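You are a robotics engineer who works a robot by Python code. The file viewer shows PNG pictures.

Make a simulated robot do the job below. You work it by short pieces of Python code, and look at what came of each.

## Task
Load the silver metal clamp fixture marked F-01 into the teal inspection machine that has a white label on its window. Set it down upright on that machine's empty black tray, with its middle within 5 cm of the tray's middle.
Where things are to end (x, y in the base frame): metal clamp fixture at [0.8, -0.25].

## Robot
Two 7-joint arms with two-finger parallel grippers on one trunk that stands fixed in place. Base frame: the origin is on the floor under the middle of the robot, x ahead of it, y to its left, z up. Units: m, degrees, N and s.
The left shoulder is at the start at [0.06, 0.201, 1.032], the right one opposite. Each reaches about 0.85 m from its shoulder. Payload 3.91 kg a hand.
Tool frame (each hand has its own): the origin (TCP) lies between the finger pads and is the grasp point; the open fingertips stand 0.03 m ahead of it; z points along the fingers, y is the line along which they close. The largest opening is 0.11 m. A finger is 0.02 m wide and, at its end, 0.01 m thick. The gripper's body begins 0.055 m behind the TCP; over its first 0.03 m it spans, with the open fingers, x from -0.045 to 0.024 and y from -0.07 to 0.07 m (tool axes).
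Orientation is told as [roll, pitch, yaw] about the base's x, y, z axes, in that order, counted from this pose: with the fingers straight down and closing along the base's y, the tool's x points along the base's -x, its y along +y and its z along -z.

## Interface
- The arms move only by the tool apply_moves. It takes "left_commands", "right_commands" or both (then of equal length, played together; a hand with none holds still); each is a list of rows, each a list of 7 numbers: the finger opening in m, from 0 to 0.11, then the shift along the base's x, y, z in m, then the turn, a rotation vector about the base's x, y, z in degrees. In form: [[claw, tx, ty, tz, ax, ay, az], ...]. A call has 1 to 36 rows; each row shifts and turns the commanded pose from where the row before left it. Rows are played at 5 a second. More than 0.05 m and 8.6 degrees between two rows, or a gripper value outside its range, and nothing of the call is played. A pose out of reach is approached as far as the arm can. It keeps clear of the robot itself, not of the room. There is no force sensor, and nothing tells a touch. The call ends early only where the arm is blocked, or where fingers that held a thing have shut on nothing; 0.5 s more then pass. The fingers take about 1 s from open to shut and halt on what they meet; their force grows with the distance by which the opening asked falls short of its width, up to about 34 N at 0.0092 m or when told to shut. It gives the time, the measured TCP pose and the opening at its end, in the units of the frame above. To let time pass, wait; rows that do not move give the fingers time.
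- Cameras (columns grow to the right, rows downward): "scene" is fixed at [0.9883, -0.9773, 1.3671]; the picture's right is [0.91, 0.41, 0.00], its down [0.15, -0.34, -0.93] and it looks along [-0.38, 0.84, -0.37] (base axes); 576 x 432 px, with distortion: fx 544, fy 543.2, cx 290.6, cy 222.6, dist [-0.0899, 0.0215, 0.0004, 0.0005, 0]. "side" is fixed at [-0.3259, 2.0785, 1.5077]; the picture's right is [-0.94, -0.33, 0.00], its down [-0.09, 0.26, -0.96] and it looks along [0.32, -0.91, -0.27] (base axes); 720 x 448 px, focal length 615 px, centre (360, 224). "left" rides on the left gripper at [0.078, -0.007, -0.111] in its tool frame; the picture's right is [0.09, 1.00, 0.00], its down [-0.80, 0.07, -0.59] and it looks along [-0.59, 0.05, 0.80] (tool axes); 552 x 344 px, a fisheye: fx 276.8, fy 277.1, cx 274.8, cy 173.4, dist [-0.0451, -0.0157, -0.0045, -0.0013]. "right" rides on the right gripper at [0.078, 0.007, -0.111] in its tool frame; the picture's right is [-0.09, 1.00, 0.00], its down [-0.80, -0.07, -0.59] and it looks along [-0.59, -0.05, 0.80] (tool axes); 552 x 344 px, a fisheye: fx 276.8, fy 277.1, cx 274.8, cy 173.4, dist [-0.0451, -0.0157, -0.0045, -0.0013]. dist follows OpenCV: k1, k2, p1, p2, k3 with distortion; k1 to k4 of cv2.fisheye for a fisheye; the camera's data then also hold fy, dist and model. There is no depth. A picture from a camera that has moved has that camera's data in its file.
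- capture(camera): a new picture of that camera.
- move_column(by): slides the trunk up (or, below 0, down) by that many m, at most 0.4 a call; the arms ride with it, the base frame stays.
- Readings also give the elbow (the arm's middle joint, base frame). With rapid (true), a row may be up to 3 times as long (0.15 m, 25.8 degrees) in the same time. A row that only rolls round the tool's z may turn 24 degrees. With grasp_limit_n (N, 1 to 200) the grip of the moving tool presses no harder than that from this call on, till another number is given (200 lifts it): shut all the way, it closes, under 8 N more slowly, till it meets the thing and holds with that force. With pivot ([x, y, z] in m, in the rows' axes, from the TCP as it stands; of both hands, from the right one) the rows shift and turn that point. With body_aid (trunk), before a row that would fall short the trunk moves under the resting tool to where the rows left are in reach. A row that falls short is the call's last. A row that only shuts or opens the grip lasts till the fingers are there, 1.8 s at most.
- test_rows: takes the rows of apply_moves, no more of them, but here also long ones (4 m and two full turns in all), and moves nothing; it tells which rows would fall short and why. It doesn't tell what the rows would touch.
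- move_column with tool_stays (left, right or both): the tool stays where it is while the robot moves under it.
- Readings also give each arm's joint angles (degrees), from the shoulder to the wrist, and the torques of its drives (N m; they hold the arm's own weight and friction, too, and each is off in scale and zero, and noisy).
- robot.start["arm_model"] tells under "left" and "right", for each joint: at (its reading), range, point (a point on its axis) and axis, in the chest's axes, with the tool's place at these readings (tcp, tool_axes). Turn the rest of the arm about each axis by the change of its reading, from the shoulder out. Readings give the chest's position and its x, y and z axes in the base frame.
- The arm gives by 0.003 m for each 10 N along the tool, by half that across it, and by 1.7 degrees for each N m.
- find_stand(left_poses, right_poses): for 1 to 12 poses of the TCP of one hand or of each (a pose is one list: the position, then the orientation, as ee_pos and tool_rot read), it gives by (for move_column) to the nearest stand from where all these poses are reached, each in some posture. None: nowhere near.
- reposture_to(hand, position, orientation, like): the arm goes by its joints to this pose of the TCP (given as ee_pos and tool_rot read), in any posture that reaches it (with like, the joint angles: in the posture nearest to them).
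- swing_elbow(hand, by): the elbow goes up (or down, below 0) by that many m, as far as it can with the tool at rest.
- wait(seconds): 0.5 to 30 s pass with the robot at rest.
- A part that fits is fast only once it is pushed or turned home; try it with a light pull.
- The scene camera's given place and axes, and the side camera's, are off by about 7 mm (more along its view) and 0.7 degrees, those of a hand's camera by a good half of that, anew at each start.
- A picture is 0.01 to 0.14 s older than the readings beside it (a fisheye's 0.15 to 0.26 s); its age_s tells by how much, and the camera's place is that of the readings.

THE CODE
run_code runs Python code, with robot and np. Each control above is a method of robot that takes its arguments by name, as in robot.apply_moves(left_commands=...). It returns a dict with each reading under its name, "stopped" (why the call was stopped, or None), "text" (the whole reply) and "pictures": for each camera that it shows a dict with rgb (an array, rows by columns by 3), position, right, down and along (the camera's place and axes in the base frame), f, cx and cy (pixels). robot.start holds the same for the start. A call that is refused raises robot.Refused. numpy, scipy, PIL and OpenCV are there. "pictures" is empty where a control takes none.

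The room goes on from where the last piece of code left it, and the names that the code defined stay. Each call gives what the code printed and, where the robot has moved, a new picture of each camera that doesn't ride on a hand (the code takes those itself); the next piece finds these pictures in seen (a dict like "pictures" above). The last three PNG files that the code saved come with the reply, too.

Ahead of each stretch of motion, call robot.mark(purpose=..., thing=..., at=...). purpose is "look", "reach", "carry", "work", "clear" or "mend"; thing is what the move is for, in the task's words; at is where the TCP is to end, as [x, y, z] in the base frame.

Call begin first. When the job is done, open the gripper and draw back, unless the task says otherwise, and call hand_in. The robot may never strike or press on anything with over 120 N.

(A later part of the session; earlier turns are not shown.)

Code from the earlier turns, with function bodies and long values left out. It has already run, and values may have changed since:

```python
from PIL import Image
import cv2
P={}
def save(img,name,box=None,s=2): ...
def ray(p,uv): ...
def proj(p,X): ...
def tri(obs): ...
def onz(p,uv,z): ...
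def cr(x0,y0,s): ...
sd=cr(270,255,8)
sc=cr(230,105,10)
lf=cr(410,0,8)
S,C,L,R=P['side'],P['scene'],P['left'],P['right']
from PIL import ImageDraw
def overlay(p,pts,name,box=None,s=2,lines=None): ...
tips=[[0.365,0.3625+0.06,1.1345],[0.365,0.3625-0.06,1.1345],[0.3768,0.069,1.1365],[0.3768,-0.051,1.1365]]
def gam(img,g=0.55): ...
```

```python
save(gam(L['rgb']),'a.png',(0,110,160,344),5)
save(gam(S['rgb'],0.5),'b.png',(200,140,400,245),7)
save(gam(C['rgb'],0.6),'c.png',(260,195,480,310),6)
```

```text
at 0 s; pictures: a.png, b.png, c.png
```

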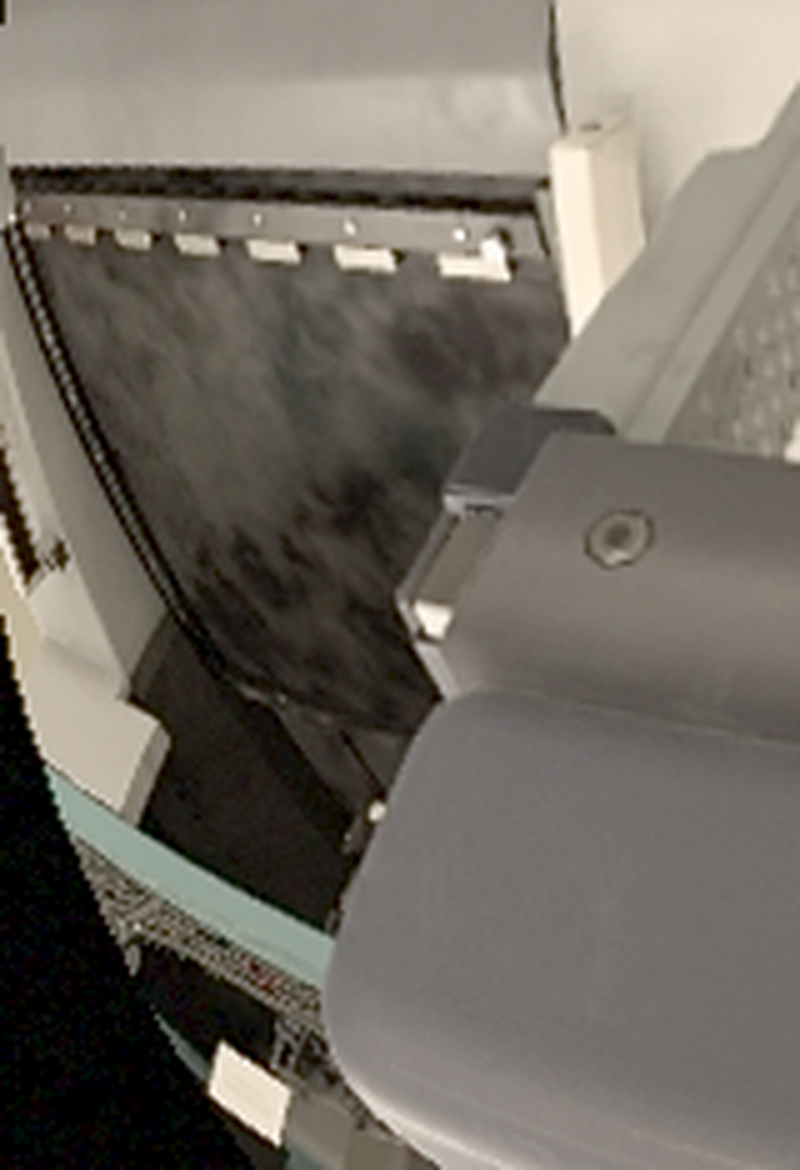

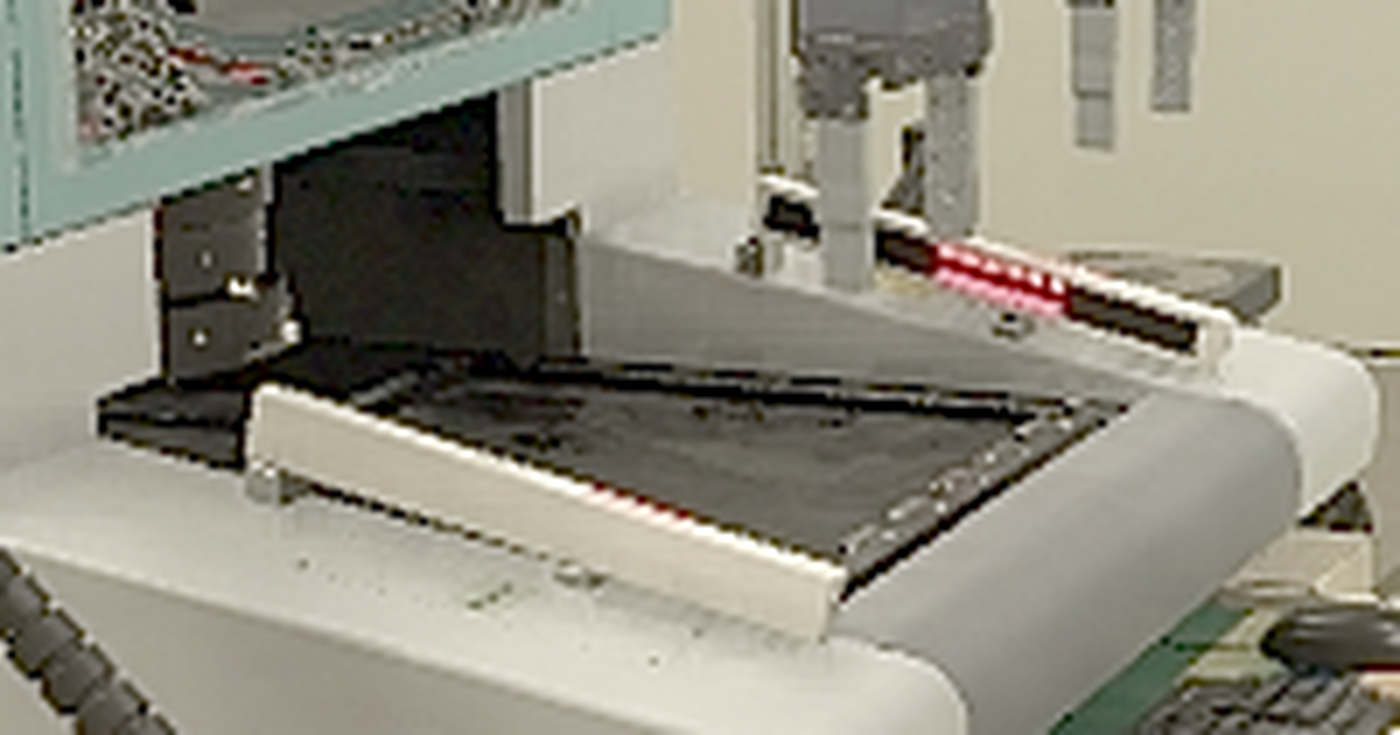

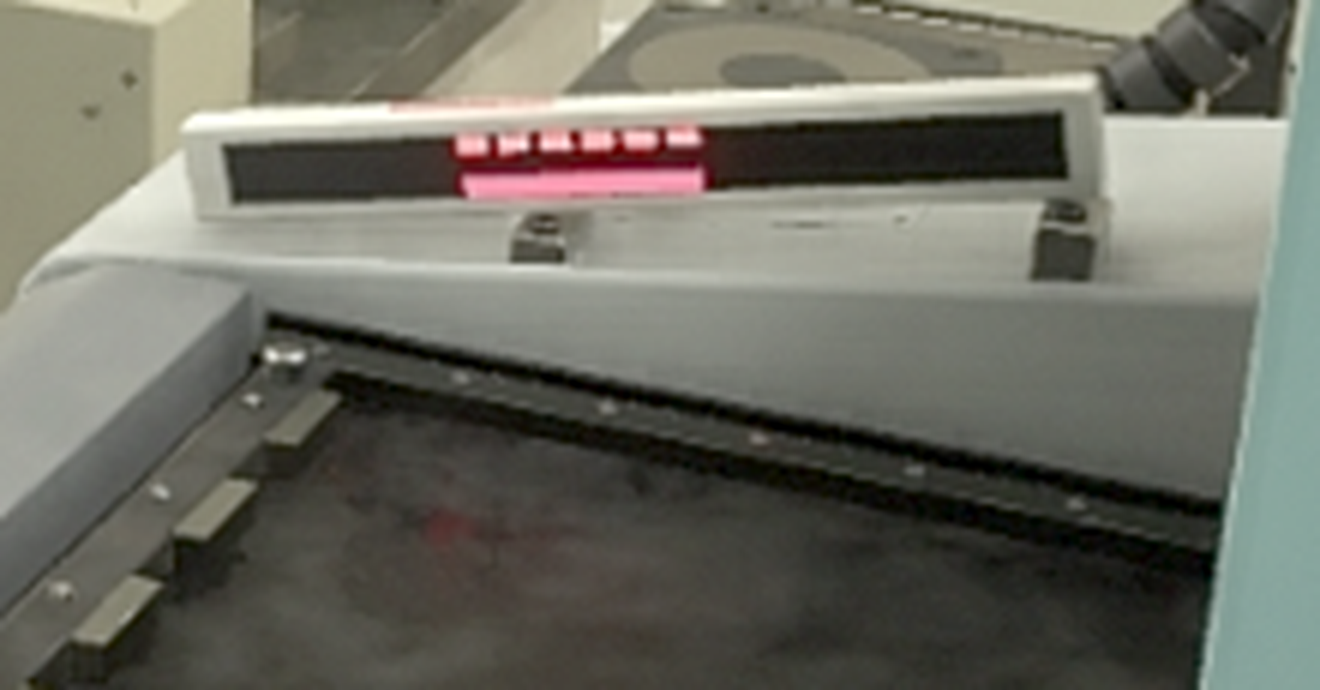

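```python
from scipy.optimize import least_squares
from scipy.spatial.transform import Rotation as Rot
s1=cr(300,115,10);c1=cr(180,40,8);c2=cr(0,0,2.5);r1=cr(0,60,3.5);l1=cr(0,110,5);c3=cr(260,195,6);s2=cr(170,60,5);h2=cr(0,0,2);s3=cr(200,140,7)
known={'t0':tips[0],'t1':tips[1],'t2':tips[2],'t3':tips[3]}
obs={'t0':{'S':s1(207,663),'C':c1(916,412)},'t1':{'C':c1(762,460)},'t2':{'S':s1(565,462),'C':c1(430,579)},'t3':{'S':s1(673,408),'C':c1(188,657)},
'A':{'S':sd(372,162),'C':sc(704,236),'L':lf(805,436)},'B':{'S':sd(493,129),'C':sc(591,250),'L':lf(714,262)},
'C':{'S':sd(787,249),'C':sc(363,180)},'D':{'S':sd(669,290),'C':sc(470,166)},
'bA':{'S':sd(176,383),'C':sc(890,491),'L':lf(551,592)},'bB':{'S':sd(465,291),'C':sc(595,545),'L':lf(265,200)},
'bC':{'S':sd(1010,528),'C':sc(180,391)},
's1':{'C':c2(755,654),'R':r1(946,369),'L':l1(460,235)},'s2':{'C':c2(717,692),'R':r1(811,377),'L':l1(351,227)},
's3':{'C':c2(675,733),'R':r1(683,387),'L':l1(259,220)},'s4':{'C':c2(627,780),'L':l1(184,216)},
's5':{'C':c2(572,833),'R':r1(467,404),'L':l1(122,213)},'s6':{'C':c2(511,895),'R':r1(379,411),'L':l1(68,208)},'s7':{'C':c2(439,966),'R':r1(306,416)},
'k1':{'C':c2(768,636),'R':r1(993,375),'L':l1(493,246)},'k2':{'C':c2(414,982),'R':r1(280,427)},
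'r2':{'C':c3(460,377),'R':r1(1056,438)},'r3':{'C':c3(608,407),'R':r1(1060,508)},
'lab':{'S':s2(401,328),'L':l1(250,1093)},
'disc':{'L':h2(621,374),'R':h2(934,334),'S':s2(326,1060),'C':c3(783,70)},
'barLf':{'S':s3(838,572),'C':c3(187,120),'R':r1(1176,277),'L':l1(570,145)},
'barLr':{'S':s3(265,386),'C':c3(1097,76)},
'barRf':{'S':s3(1228,316),'C':c2(180,962),'R':r1(145,382)},
'barRr':{'S':s3(768,177),'C':c2(797,1053),'R':r1(303,757)},
'notch':{'S':s3(530,224),'L':l1(162,728)},
}
cams={'S':S,'C':C,'L':L,'R':R}
sig={'S':(0.007,0.7),'C':(0.007,0.7),'L':(0.004,0.4),'R':(0.004,0.4)}
def adj(p,x):
    q=dict(p);Rm=Rot.from_rotvec(x[3:]).as_matrix();q['position']=p['position']+x[:3]
    for k in ['right','down','along']: q[k]=Rm@p[k]
    return q
names=[n for n in obs if n not in known]
X0=np.array([tri([(cams[c],np.array(uv)) for c,uv in obs[n].items()])[0] for n in names])
ck=list(cams)
def unpack(x):
    cs={c:adj(cams[c],x[6*i:6*i+6]) for i,c in enumerate(ck)}
    pts=dict(known);pts.update(zip(names,x[6*len(ck):].reshape(-1,3)));return cs,pts
def res(x):
    cs,pts=unpack(x);r=[]
    for n in obs:
        for c,uv in obs[n].items(): r+=list((proj(cs[c],pts[n])[0]-uv)/0.5)
    for i,c in enumerate(ck): r+=list(x[6*i:6*i+3]/sig[c][0])+list(np.degrees(x[6*i+3:6*i+6])/sig[c][1])
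    return np.array(r)
sol=least_squares(res,np.r_[np.zeros(24),X0.ravel()],loss='soft_l1',x_scale=0.01)
cs,pts=unpack(sol.x)
for i,c in enumerate(ck): print(c,sol.x[6*i:6*i+3].round(4),np.degrees(sol.x[6*i+3:6*i+6]).round(2))
for n in obs: print(n,np.round(pts[n],4),{c:tuple(np.round(proj(cs[c],pts[n])[0]-uv,1).tolist()) for c,uv in obs[n].items()})
```

```text
S [-0.0012  0.0027 -0.0024] [-0.18  0.09 -0.25]
C [-0.0044  0.0109 -0.0074] [ 0.11 -0.75 -0.03]
L [ 0.001  -0.002   0.0041] [-0.01 -0.03  0.05]
R [-0.0063 -0.0014  0.0104] [-0.33  0.12  0.3 ]
t0 [0.365  0.4225 1.1345] {'S': (0.2, -0.0), 'C': (-0.0, 0.0)}
t1 [0.365  0.3025 1.1345] {'C': (0.1, 0.1)}
t2 [0.3768 0.069  1.1365] {'S': (-0.0, -0.0), 'C': (-0.2, -0.2)}
t3 [ 0.3768 -0.051   1.1365] {'S': (-0.0, 0.1), 'C': (0.0, -0.1)}
A [0.2519 0.7311 0.9601] {'S': (0.1, 0.0), 'C': (0.0, -0.1), 'L': (-0.0, 0.0)}
B [0.2278 0.6901 0.9602] {'S': (-0.2, -0.1), 'C': (-0.1, 0.1), 'L': (0.1, -0.1)}
C [0.105  0.7595 0.9602] {'S': (-0.2, 0.0), 'C': (-0.3, -0.1)}
D [0.1278 0.8012 0.9598] {'S': (-0.1, 0.0), 'C': (-0.2, -0.0)}
bA [0.321  0.7361 0.8772] {'S': (-0.2, -0.0), 'C': (-0.1, -0.1), 'L': (-0.1, -0.1)}
bB [0.2605 0.6268 0.876 ] {'S': (0.9, -0.1), 'C': (0.2, 0.2), 'L': (0.1, 0.2)}
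bC [0.0351 0.7518 0.8761] {'S': (0.1, -0.0), 'C': (0.1, 0.0)}
s1 [ 0.5875 -0.024   0.8579] {'C': (0.2, -0.1), 'R': (-0.0, 0.0), 'L': (-0.1, -0.2)}
s2 [ 0.587  -0.0984  0.8573] {'C': (0.2, -0.1), 'R': (-0.1, 0.0), 'L': (0.0, -0.3)}
s3 [ 0.5868 -0.1731  0.858 ] {'C': (0.0, -0.0), 'R': (-0.0, -0.1), 'L': (0.0, 0.1)}
s4 [ 0.5864 -0.2474  0.8581] {'C': (0.0, 0.0), 'L': (-0.1, -0.1)}
s5 [ 0.5863 -0.322   0.8588] {'C': (0.3, -0.0), 'R': (-0.1, -0.2), 'L': (-0.3, -0.0)}
s6 [ 0.5865 -0.3969  0.8588] {'C': (-0.2, -0.0), 'R': (0.1, -0.1), 'L': (0.2, 0.5)}
s7 [ 0.5862 -0.4709  0.8584] {'C': (-0.1, -0.0), 'R': (0.1, 0.1)}
k1 [5.884e-01 8.000e-04 8.644e-01] {'C': (0.1, -0.1), 'R': (-0.2, -0.2), 'L': (0.2, 0.1)}
k2 [ 0.5881 -0.496   0.8663] {'C': (-0.0, -0.0), 'R': (0.1, 0.0)}
r2 [0.6432 0.034  0.8532] {'C': (0.1, -0.1), 'R': (-0.0, -0.1)}
r3 [0.6983 0.035  0.8528] {'C': (0.1, -0.1), 'R': (-0.1, -0.2)}
lab [ 0.9651 -0.249   1.2026] {'S': (0.0, -0.0), 'L': (0.0, -0.0)}
disc [0.6486 0.4616 0.8274] {'L': (0.1, 0.1), 'R': (0.2, 0.5), 'S': (0.1, 0.1), 'C': (-0.6, 0.5)}
barLf [0.5101 0.089  0.9092] {'S': (0.3, 0.2), 'C': (0.0, 0.1), 'R': (0.2, 0.0), 'L': (-0.2, 0.1)}
barLr [0.844  0.0888 0.9833] {'S': (-0.1, -0.1), 'C': (-0.0, 0.0)}
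barRf [ 0.5088 -0.5801  0.9113] {'S': (0.4, -0.0), 'C': (0.2, 0.1), 'R': (-0.7, -0.0)}
barRr [ 0.8418 -0.5784  0.9842] {'S': (-0.6, -0.0), 'C': (-0.3, 0.1), 'R': (1.7, 1.0)}
notch [ 0.9688 -0.4771  0.9629] {'S': (-0.1, -0.2), 'L': (0.1, -0.2)}
at 0 s; pictures: none, as the robot has not moved
```

```python
S2,C2,L2,R2=cs['S'],cs['C'],cs['L'],cs['R']
xS,xC=sol.x[0:6].copy(),sol.x[6:12].copy()
def onx(p,uv,x):
    o,d=ray(p,uv);return (o+d*(x-o[0])/d[0]).round(4)
def ony(p,uv,y):
    o,d=ray(p,uv);return (o+d*(y-o[1])/d[1]).round(4)
A=np.array
print('post top',tri([(S2,A(s2(88,762))),(C2,A(c2(1182,428)))]))
print('hood', [onx(S2,s2(*uv),0.965) for uv in [(90,597),(630,425),(65,122),(615,72)]])
print('endbar near',tri([(S2,A(h2(562,570))),(C2,A(c2(838,418)))]))
print('endbar far',tri([(S2,A(h2(402,690))),(C2,A(c2(921,355)))]))
print('clip1 inner +y corner',tri([(R2,A(r1(993,400))),(C2,A(c3(338,396))),(L2,A(l1(510,278)))]))
for z in [0.83,0.84,0.85]:
    print(z,'tray back corner',onz(L2,l1(238,680),z),onz(S2,s3(465,377),z),'rail foot',onz(C2,c3(760,478),z),onz(C2,c3(1200,578),z), onz(R2,r1(1035,440),z))
print('rail top inner edge',onz(C2,c3(760,455),0.852),onz(R2,r1(1040,440),0.852))
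print('footB',tri([(C2,A(sc(612,690))),(L2,A(lf(125,225)))]))
print('footD',onz(S2,sd(722,815),0.83),onz(S2,sd(722,700),0.873))
def ori(head,tilt,up=True):
    h=np.radians(head);t=np.radians(tilt)
    u=A([np.cos(h),np.sin(h),0]);w=A([0,0,1.])
    z=u*np.cos(t)-w*np.sin(t);x=u*np.sin(t)+w*np.cos(t)
    if not up:x=-x
    return np.stack([x,np.cross(z,x),z],1)
R0=np.diag([-1.,1,-1])
def rpy(M): return Rot.from_matrix(M@R0.T).as_euler('xyz',degrees=True)
def mat(r): return Rot.from_euler('xyz',r,degrees=True).as_matrix()@R0
cen=np.mean([pts[k] for k in 'ABCD'],0); ax=(pts['C']+pts['D']-pts['A']-pts['B']); head=np.degrees(np.arctan2(ax[1],ax[0]));print(cen,head)
def gp(c,head,tilt,d=0.026):
    h=np.radians(head);return A(c)-d*A([np.cos(h),np.sin(h),0]),ori(head,tilt)
def pose(p,M): return [float(v) for v in list(p)+list(rpy(M))]
pick=pose(*gp([cen[0],cen[1],0.954],head,20))
print(robot.find_stand(left_poses=[pick])['text'])
for c in [(0.8,-0.25),(0.795,-0.235),(0.79,-0.23),(0.78,-0.225)]:
    for hd in [-30,-20]:
        print(c,hd,robot.find_stand(left_poses=[pick,pose(*gp([*c,0.965],hd,20))])['text'])
```

```text
post top (array([0.8668, 0.3809, 0.9854]), [array([-0., -0.]), array([-0., -0.])])
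hood [array([0.965 , 0.2237, 1.0611]), array([ 0.965 , -0.7018,  1.0579]), array([0.965 , 0.2116, 1.3943]), array([ 0.965 , -0.6884,  1.3994])]
endbar near (array([0.4171, 0.6182, 0.8721]), [array([-2.4, -0.4]), array([-2.1,  0.3])])
endbar far (array([0.4157, 1.0102, 0.8717]), [array([0.2, 0.1]), array([ 0.1, -0. ])])
clip1 inner +y corner (array([ 0.6111, -0.0015,  0.8553]), [array([-0.7, -0.3]), array([ 0.4, -0.4]), array([ 0.3, -0.1])])
0.83 tray back corner [ 1.0819 -0.5426  0.83  ] [ 1.0691 -0.5674  0.83  ] rail foot [0.7512 0.0484 0.83  ] [0.9049 0.0414 0.83  ] [0.6626 0.0224 0.83  ]
0.84 tray back corner [ 1.0642 -0.5227  0.84  ] [ 1.0484 -0.5282  0.84  ] rail foot [0.7556 0.0293 0.84  ] [0.9064 0.0224 0.84  ] [0.6545 0.0222 0.84  ]
0.85 tray back corner [ 1.0466 -0.5028  0.85  ] [ 1.0278 -0.489   0.85  ] rail foot [0.76   0.0101 0.85  ] [0.9079 0.0034 0.85  ] [0.6464 0.022  0.85  ]
rail top inner edge [0.7563 0.0229 0.852 ] [0.6451 0.0248 0.852 ]
footB (array([0.2746, 0.6163, 0.8321]), [array([ 0.9, -0.3]), array([-0.6, -1.6])])
footD [0.0869 0.8706 0.83  ] [0.0826 0.8834 0.873 ]
[0.17815138 0.74548797 0.96005134] 150.5314270825144
by: 0.0
(0.8, -0.25) -30 by: None
(0.8, -0.25) -20 by: None
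(0.795, -0.235) -30 by: None
(0.795, -0.235) -20 by: None
(0.79, -0.23) -30 by: None
(0.79, -0.23) -20 by: None
(0.78, -0.225) -30 by: None
(0.78, -0.225) -20 by: None
at 0 s; pictures: scene, side
```

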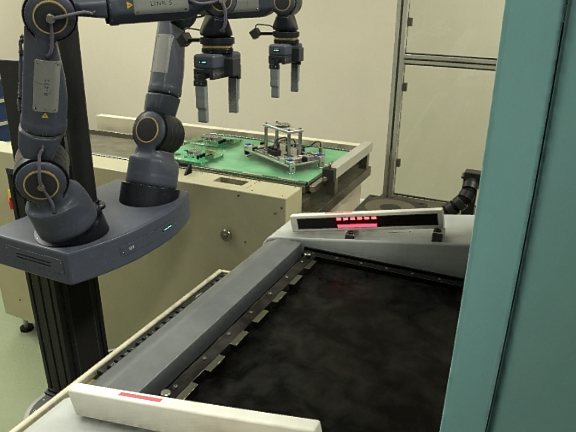

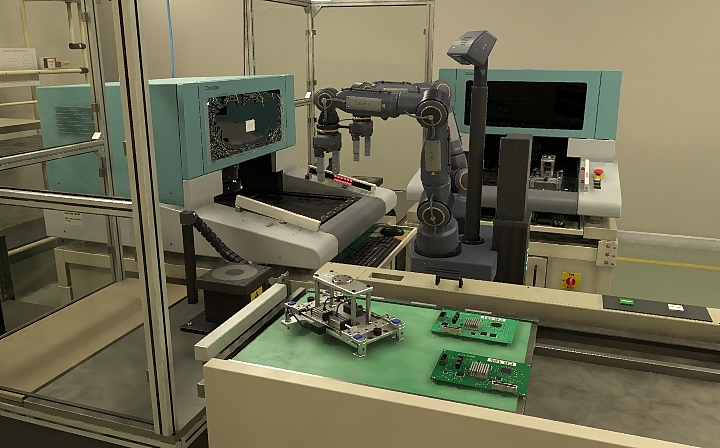

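```python
AM=robot.start['arm_model']
chest=A(robot.start['chest position']);CA=A(robot.start['chest axes']).T
def fk(side,q,dz=0,full=False):
    m=AM[side];Rm=np.eye(3);t=np.zeros(3);js=[]
    for i in range(7):
        p=A(m['point'][i]);a=A(m['axis'][i]);a=a/np.linalg.norm(a)
        js.append((Rm@p+t,Rm@a))
        Ri=Rot.from_rotvec(a*np.radians(q[i]-m['at'][i])).as_matrix()
        t=t+Rm@(p-Ri@p);Rm=Rm@Ri
    off=chest+[0,0,dz]
    p=CA@(Rm@A(m['tcp'])+t)+off;M=CA@Rm@A(m['tool_axes']).T
    if full: return p,M,[(CA@a+off,CA@b) for a,b in js]
    return p,M
def ik(side,p,M,q0,dz=0,reg=1e-5):
    rg=A(AM[side]['range'])
    def f(q):
        a,b=fk(side,q,dz);return np.r_[a-p,0.2*Rot.from_matrix(b@M.T).as_rotvec(),reg*(q-q0)]
    s=least_squares(f,np.clip(q0,rg[:,0]+1.1,rg[:,1]-1.1),bounds=(rg[:,0]+1,rg[:,1]-1),max_nfev=60)
    return s.x,np.linalg.norm(s.fun[:6])
qL=A(robot.start['left_joint angles']);print(fk('left',qL))
rng=np.random.default_rng(0);rg=A(AM['left']['range'])
for nm,(p,M) in {'pick':gp([cen[0],cen[1],0.954],head,20),'place':gp([0.79,-0.23,0.965],-25,20)}.items():
    for k in range(6):
        q,e=ik('left',p,M,qL if k==0 else rng.uniform(rg[:,0],rg[:,1])*0.7);print(nm,q.round(0),round(e,4))
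rp=[0.33,-0.40,1.17,0,0,0]
for c in [(0.795,-0.235),(0.78,-0.225),(0.76,-0.21),(0.74,-0.2),(0.70,-0.18)]:
    a=pose(*gp([*c,0.965],-28,20))
    print(c,robot.find_stand(left_poses=[a])['text'],robot.find_stand(left_poses=[a],right_poses=[rp])['text'])
for r in [0.80,0.82,0.84,0.85,0.86,0.865,0.87]:
    print(r,robot.find_stand(left_poses=[pose(*gp([0.06+r*np.cos(.3),0.202+r*np.sin(.3),0.965],17.2,20))])['text'])
```

```text
(array([0.36271472, 0.36302718, 1.1645083 ]), array([[-1.00000067e+00,  9.39867417e-04,  1.33857561e-03],
       [ 9.37756414e-04,  1.00000023e+00,  9.58351072e-05],
       [-1.33848481e-03,  9.70516634e-05, -1.00000171e+00]]))
pick [ 39.  43. -26.  70. -65.  79. -55.] 0.0
pick [ 22.  57. -66.  70. 147. -64. 112.] 0.0
pick [  74.   46.   39.   70. -103.  106.  -52.] 0.0
pick [  54.   92. -116.    3. -163. -103. -171.] 0.3247
pick [ -99.  -52. -126.   70. -115.  113.  -55.] 0.0
pick [ 56.  41.   6.  70. -83.  92. -51.] 0.0
place [-22.  90.  40.  27.  67. -23.  59.] 0.0
place [ -28.   87.   15.   27.  -91.   17. -117.] 0.0
place [ -32.   87.   -5.   27.  -68.   12. -121.] 0.0
place [ -31.   87.    0.   28.  -75.   13. -119.] 0.0
place [ -36.   88.  -24.   27.  -33.    8. -138.] 0.0
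place [128. -83. 130.  52. 125.   5.  89.] 0.0521
(0.795, -0.235) by: None by: None
(0.78, -0.225) by: None by: None
(0.76, -0.21) by: 0.1 by: 0.1
(0.74, -0.2) by: 0.1 by: 0.1
(0.7, -0.18) by: 0.0 by: 0.0
0.8 by: 0.0
0.82 by: 0.0
0.84 by: None
0.85 by: None
0.86 by: None
0.865 by: None
0.87 by: None
at 0 s; pictures: scene, side
```

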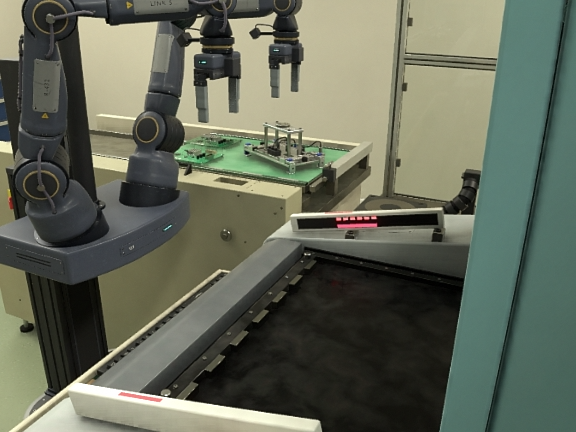

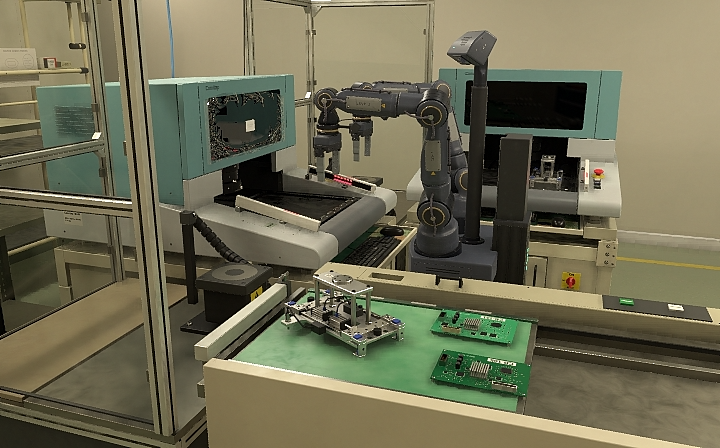

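```python
def rows_from(p0,M0,poses,claw):
    rows=[];p,M=A(p0),M0
    for i,(q,N) in enumerate(poses):
        c=claw[i] if hasattr(claw,'__len__') else claw
        rows.append([float(c)]+[float(v) for v in q-p]+[float(v) for v in Rot.from_matrix(N@M.T).as_rotvec(degrees=True)]);p,M=q,N
    return rows
st=robot.start
pL,ML=A(st['left_ee_pos']),mat(st['left_tool_rot']);pR,MR=A(st['right_ee_pos']),mat(st['right_tool_rot'])
def fullpath(c,hd,tilt=20,d=0.026):
    g=lambda c,h:gp(c,h,tilt,d)
    pk=g([cen[0],cen[1],0.954],head)
    return [(pk[0]-0.08*pk[1][:,2]+[0,0,0.03],pk[1]),pk,g([cen[0],cen[1],1.07],head),g([0.36,0.68,1.10],115),g([0.53,0.52,1.11],78),g([0.64,0.3,1.11],42),g([0.68,0.08,1.11],12),g([0.72,-0.1,1.10],-10),g([c[0]-0.02,c[1]+0.02,1.04],hd),g([*c,0.99],hd),g([*c,0.965],hd)]
for c,hd in [((0.8,-0.25),-30),((0.795,-0.235),-28),((0.79,-0.23),-25),((0.78,-0.225),-25)]:
    rl=rows_from(pL,ML,fullpath(c,hd),0.11)
    rr=[[0.11,-0.04,-0.38,0,0,0,0]]+[[0.11,0,0,0,0,0,0]]*(len(rl)-1)
    t=robot.test_rows(left_commands=rl,right_commands=rr);print(c,hd,t['text'])
print(t.keys())
```

```text
(0.8, -0.25) -30 every row is in reach
(0.795, -0.235) -28 every row is in reach
(0.79, -0.23) -25 every row is in reach
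(0.78, -0.225) -25 every row is in reach
dict_keys(['stopped', 'text', 'every row is in reach', 'pictures'])
at 0 s; pictures: scene, side
```

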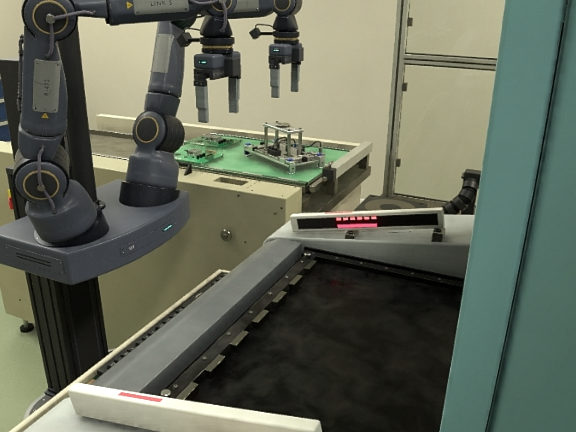

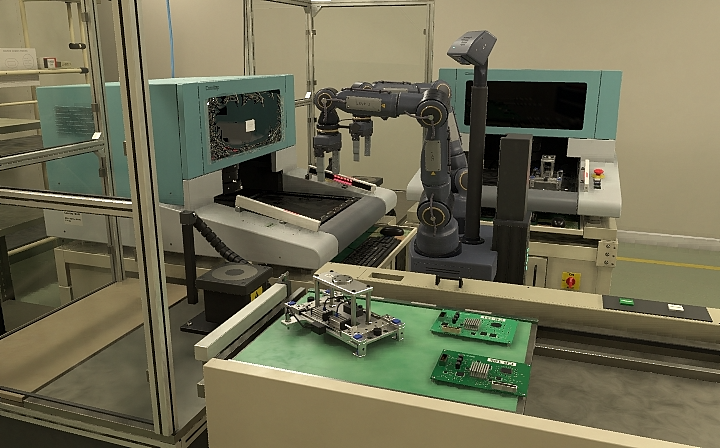

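```python
from scipy.spatial.transform import Slerp
def ease(n,a=0.3):
    t=np.linspace(0,1,2001);v=np.minimum(1,np.minimum(t,1-t)/a);v=np.sin(v*np.pi/2);s=np.cumsum(v);s=(s-s[0])/(s[-1]-s[0])
    return np.interp(np.arange(1,n+1)/n,t,s)
def line(p0,M0,p1,M1,n,a=0.3):
    sl=Slerp([0,1],Rot.from_matrix([M0,M1]))
    return [(A(p0)+(A(p1)-A(p0))*s,sl(min(s,1)).as_matrix()) for s in ease(n,a)]
def mx(rows): r=A(rows);return np.linalg.norm(r[:,1:4],axis=1).max().round(3),np.linalg.norm(r[:,4:],axis=1).max().round(1)
print('guard post foot',onz(S2,h2(330,870),0.70),onz(S2,h2(330,870),0.75))
pk,Mk=gp([cen[0],cen[1],0.954],head,20)
u=A([np.cos(np.radians(head)),np.sin(np.radians(head)),0])
pre=pk-0.065*u+[0,0,0.055]
rl=rows_from(pL,ML,line(pL,ML,pre,Mk,13),0.11)
rr=rows_from(pR,MR,line(pR,MR,[0.35,-0.31,pR[2]],MR,13),0.11)
print(mx(rl),mx(rr));t=robot.test_rows(left_commands=rl,right_commands=rr);print(t['text'])
if 'every row' in t['text']:
    robot.mark(purpose='reach',thing='metal clamp fixture F-01',at=[float(v) for v in pk])
    r=robot.apply_moves(left_commands=rl,right_commands=rr);print(r['text'])
    L3=robot.capture(camera='left')['pictures']['left'];save(L3['rgb'],'a.png',None,2.5)
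```

```text
guard post foot [0.4525 1.1148 0.7   ] [0.4041 1.1748 0.75  ]
(np.float64(0.038), np.float64(7.4)) (np.float64(0.031), np.float64(0.0))
every row is in reach
time: 3.7
left_ee_pos: [0.2565, 0.6992, 1.0094]
left_tool_rot: [0.0, 69.8, -29.4]
left_grip_width: 0.11
left_joint angles: [31.7, 40.2, -24.4, 66.3, -64.5, 89.1, -58.9]
left_joint torques: [-4.25, -16.7, -1.2, -5.42, -1.09, 0.5, 0.07]
left_elbow: [0.2455, 0.4004, 1.2342]
right_ee_pos: [0.3508, -0.312, 1.1653]
right_tool_rot: [-0.2, 0.1, -0.2]
right_grip_width: 0.1097
right_joint angles: [-18.0, -3.9, -14.3, 90.0, -21.1, 94.8, 2.2]
right_joint torques: [-1.39, -2.34, 2.11, -6.54, -0.08, -0.06, 0.05]
right_elbow: [0.0399, -0.3238, 1.3453]
left joints allow a turn about the tool's z of: [110.0, -240.0]
right joints allow a turn about the tool's z of: [170.0, -170.0]
trunk travel left (down, up): [-0.476, 0.114]
chest position: [0.0011, 0.0015, 1.03]
chest axes: [[1.0, 0.0, -0.0014], [0.0, 1.0, -0.0006], [0.0014, 0.0006, 1.0]]
at 4 s; pictures: scene, side, a.png
```

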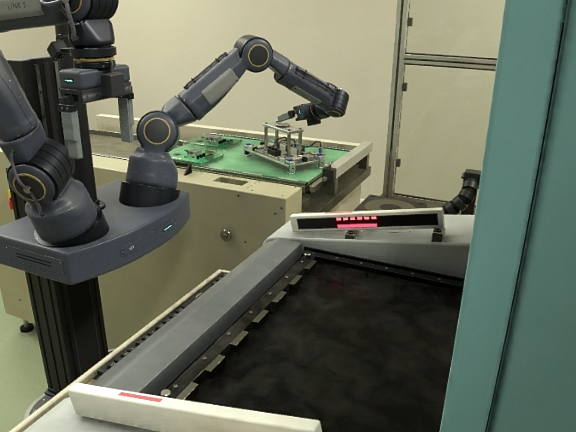

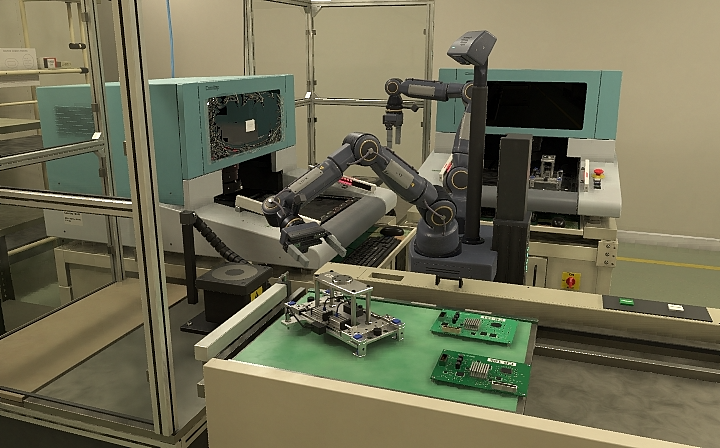

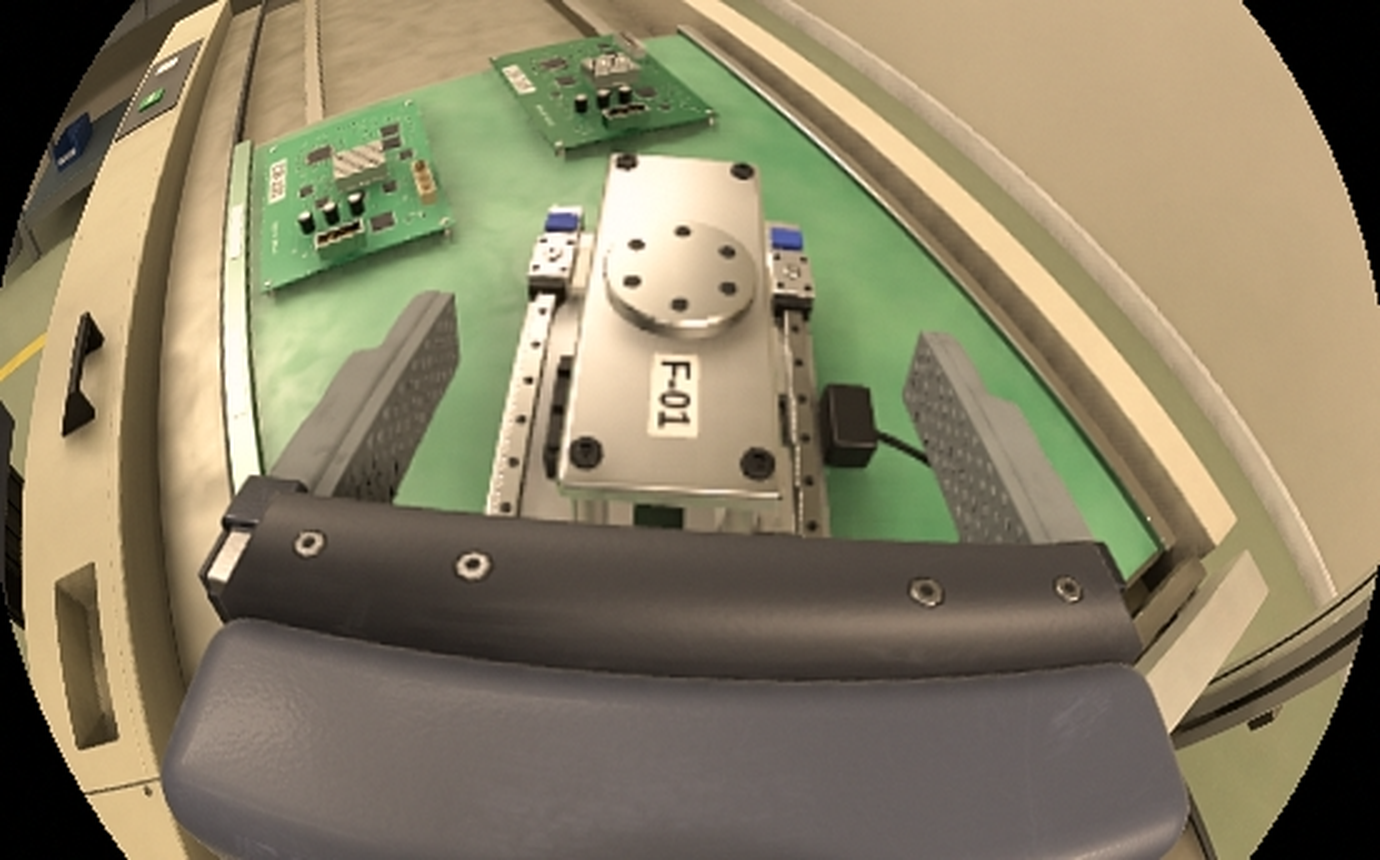

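```python
h25=cr(0,0,2.5)
bl={'A':(757,462),'B':(586,451),'C':(626,160),'D':(742,170)}
for k,uv in bl.items():
    o=[(cs[c],A(v)) for c,v in obs[k].items()]+[(L3,A(h25(*uv)))]
    print(k,pts[k].round(4),onz(L3,h25(*uv),0.961),tri(o))
v=np.cross([0,0,1],u)
for z in [0.955,0.958]:
    co=A([onz(L3,h25(*uv),z) for uv in [(783,495),(556,483),(611,153),(759,165)]])
    print(z,((co-cen)@u).round(4),((co-cen)@v).round(4))
p1,M1=A(r['left_ee_pos']),mat(r['left_tool_rot']);tq0=A(r['left_joint torques'])
tp=[p1+M1@A([x,y,0.03]) for x in(-.01,.01) for y in (-.055,.055)]
overlay(L3,tp,'a.png',(120,40,440,260),4.5)
overlay(adj(seen['side'],xS),tp,'b.png',(255,185,415,365),6)
overlay(adj(seen['scene'],xC),tp,'c.png',(240,80,360,180),9)
```

```text
A [0.2519 0.7311 0.9601] [0.249  0.7313 0.961 ] (array([0.2511, 0.7315, 0.9604]), [array([0.3, 0. ]), array([-0.2, -0.2]), array([ 0.2, -0.3]), array([1.6, 2.8])])
B [0.2278 0.6901 0.9602] [0.226  0.6902 0.961 ] (array([0.2273, 0.6902, 0.9605]), [array([-0.1, -0.1]), array([-0.2, -0. ]), array([ 0.2, -0.3]), array([0.8, 1.8])])
C [0.105  0.7595 0.9602] [0.1038 0.7575 0.961 ] (array([0.1053, 0.758 , 0.9605]), [array([-0.1, -0.3]), array([-0.4, -0.1]), array([1.1, 1. ])])
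D [0.1278 0.8012 0.9598] [0.1277 0.7987 0.961 ] (array([0.128 , 0.7999, 0.9599]), [array([-0. , -0.3]), array([-0.3, -0. ]), array([1. , 0.8])])
0.955 [-0.0752 -0.0763  0.0845  0.0845] [-0.0308  0.0325  0.0339 -0.0301]
0.958 [-0.0769 -0.0779  0.08    0.0799] [-0.0301  0.032   0.0334 -0.0295]
at 4 s; pictures: a.png, b.png, c.png
```

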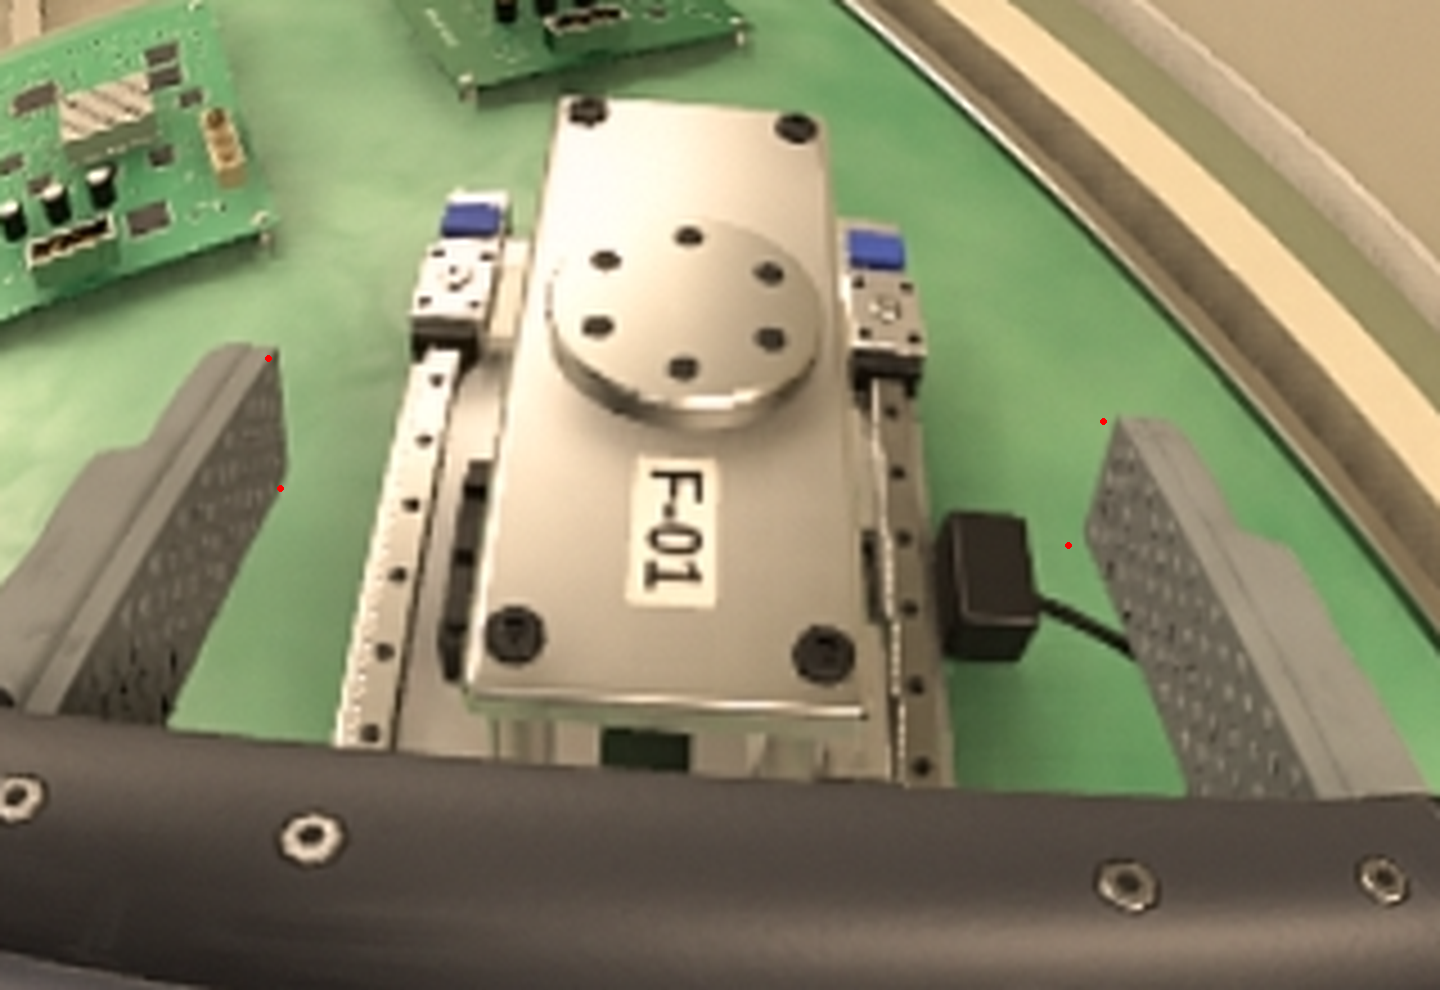

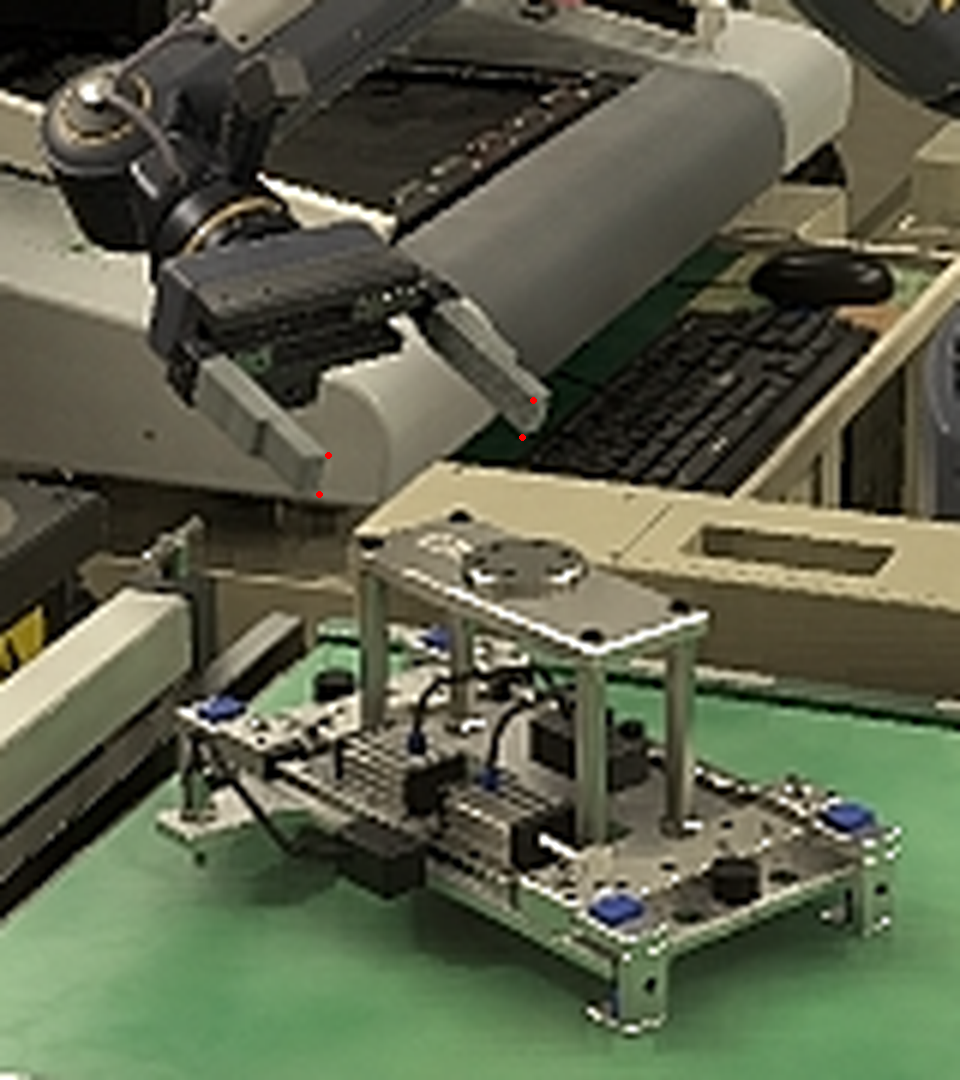

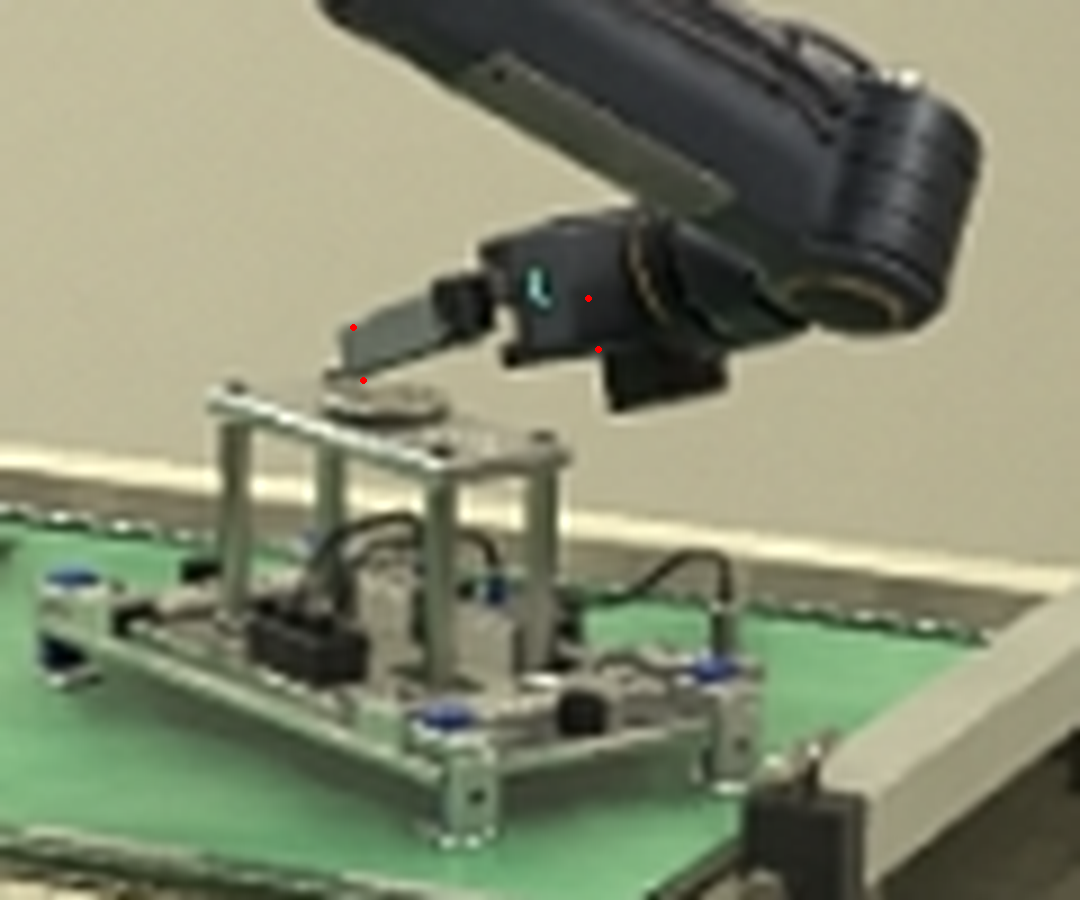

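```python
cen=A([0.1779,0.7451,0.954]);D=0.024
pk,Mk=gp([cen[0],cen[1],0.958],head+0.2,20,D)
n=6
rl=rows_from(pre,ori(head,20),line(pre,ori(head,20),pk,Mk,n,0.45),np.linspace(0.11,0.088,n))
print(mx(rl))
robot.mark(purpose='reach',thing='metal clamp fixture F-01',at=[float(v) for v in pk])
r=robot.apply_moves(left_commands=rl);print(r['text'])
L4=robot.capture(camera='left')['pictures']['left'];save(L4['rgb'],'a.png',None,2.5)
save(robot.capture(camera='side')['pictures']['side']['rgb'],'b.png',(255,205,415,365),6)
save(robot.capture(camera='scene')['pictures']['scene']['rgb'],'c.png',(235,90,355,190),9)
```

```text
(np.float64(0.02), np.float64(0.0))
time: 5.5
left_ee_pos: [0.1964, 0.7339, 0.9578]
left_tool_rot: [-0.7, 70.0, -30.0]
left_grip_width: 0.0886
left_joint angles: [39.0, 42.6, -26.0, 70.1, -65.4, 78.8, -55.1]
left_joint torques: [-3.23, -17.06, -1.45, -5.53, -0.91, 0.68, -0.03]
left_elbow: [0.237, 0.4223, 1.2193]
right_ee_pos: [0.3508, -0.3118, 1.1653]
right_tool_rot: [-0.2, 0.1, -0.2]
right_grip_width: 0.1097
right_joint angles: [-18.0, -3.8, -14.3, 90.0, -21.0, 94.8, 2.2]
right_joint torques: [-1.08, -2.32, 1.81, -6.51, -0.07, -0.06, 0.01]
right_elbow: [0.0389, -0.3234, 1.3482]
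left joints allow a turn about the tool's z of: [120.0, -290.0]
trunk travel left (down, up): [-0.476, 0.114]
chest position: [0.001, 0.0017, 1.03]
chest axes: [[1.0, 0.0, -0.0013], [0.0, 1.0, -0.0008], [0.0013, 0.0008, 1.0]]
at 6 s; pictures: scene, side, a.png, b.png, c.png
```

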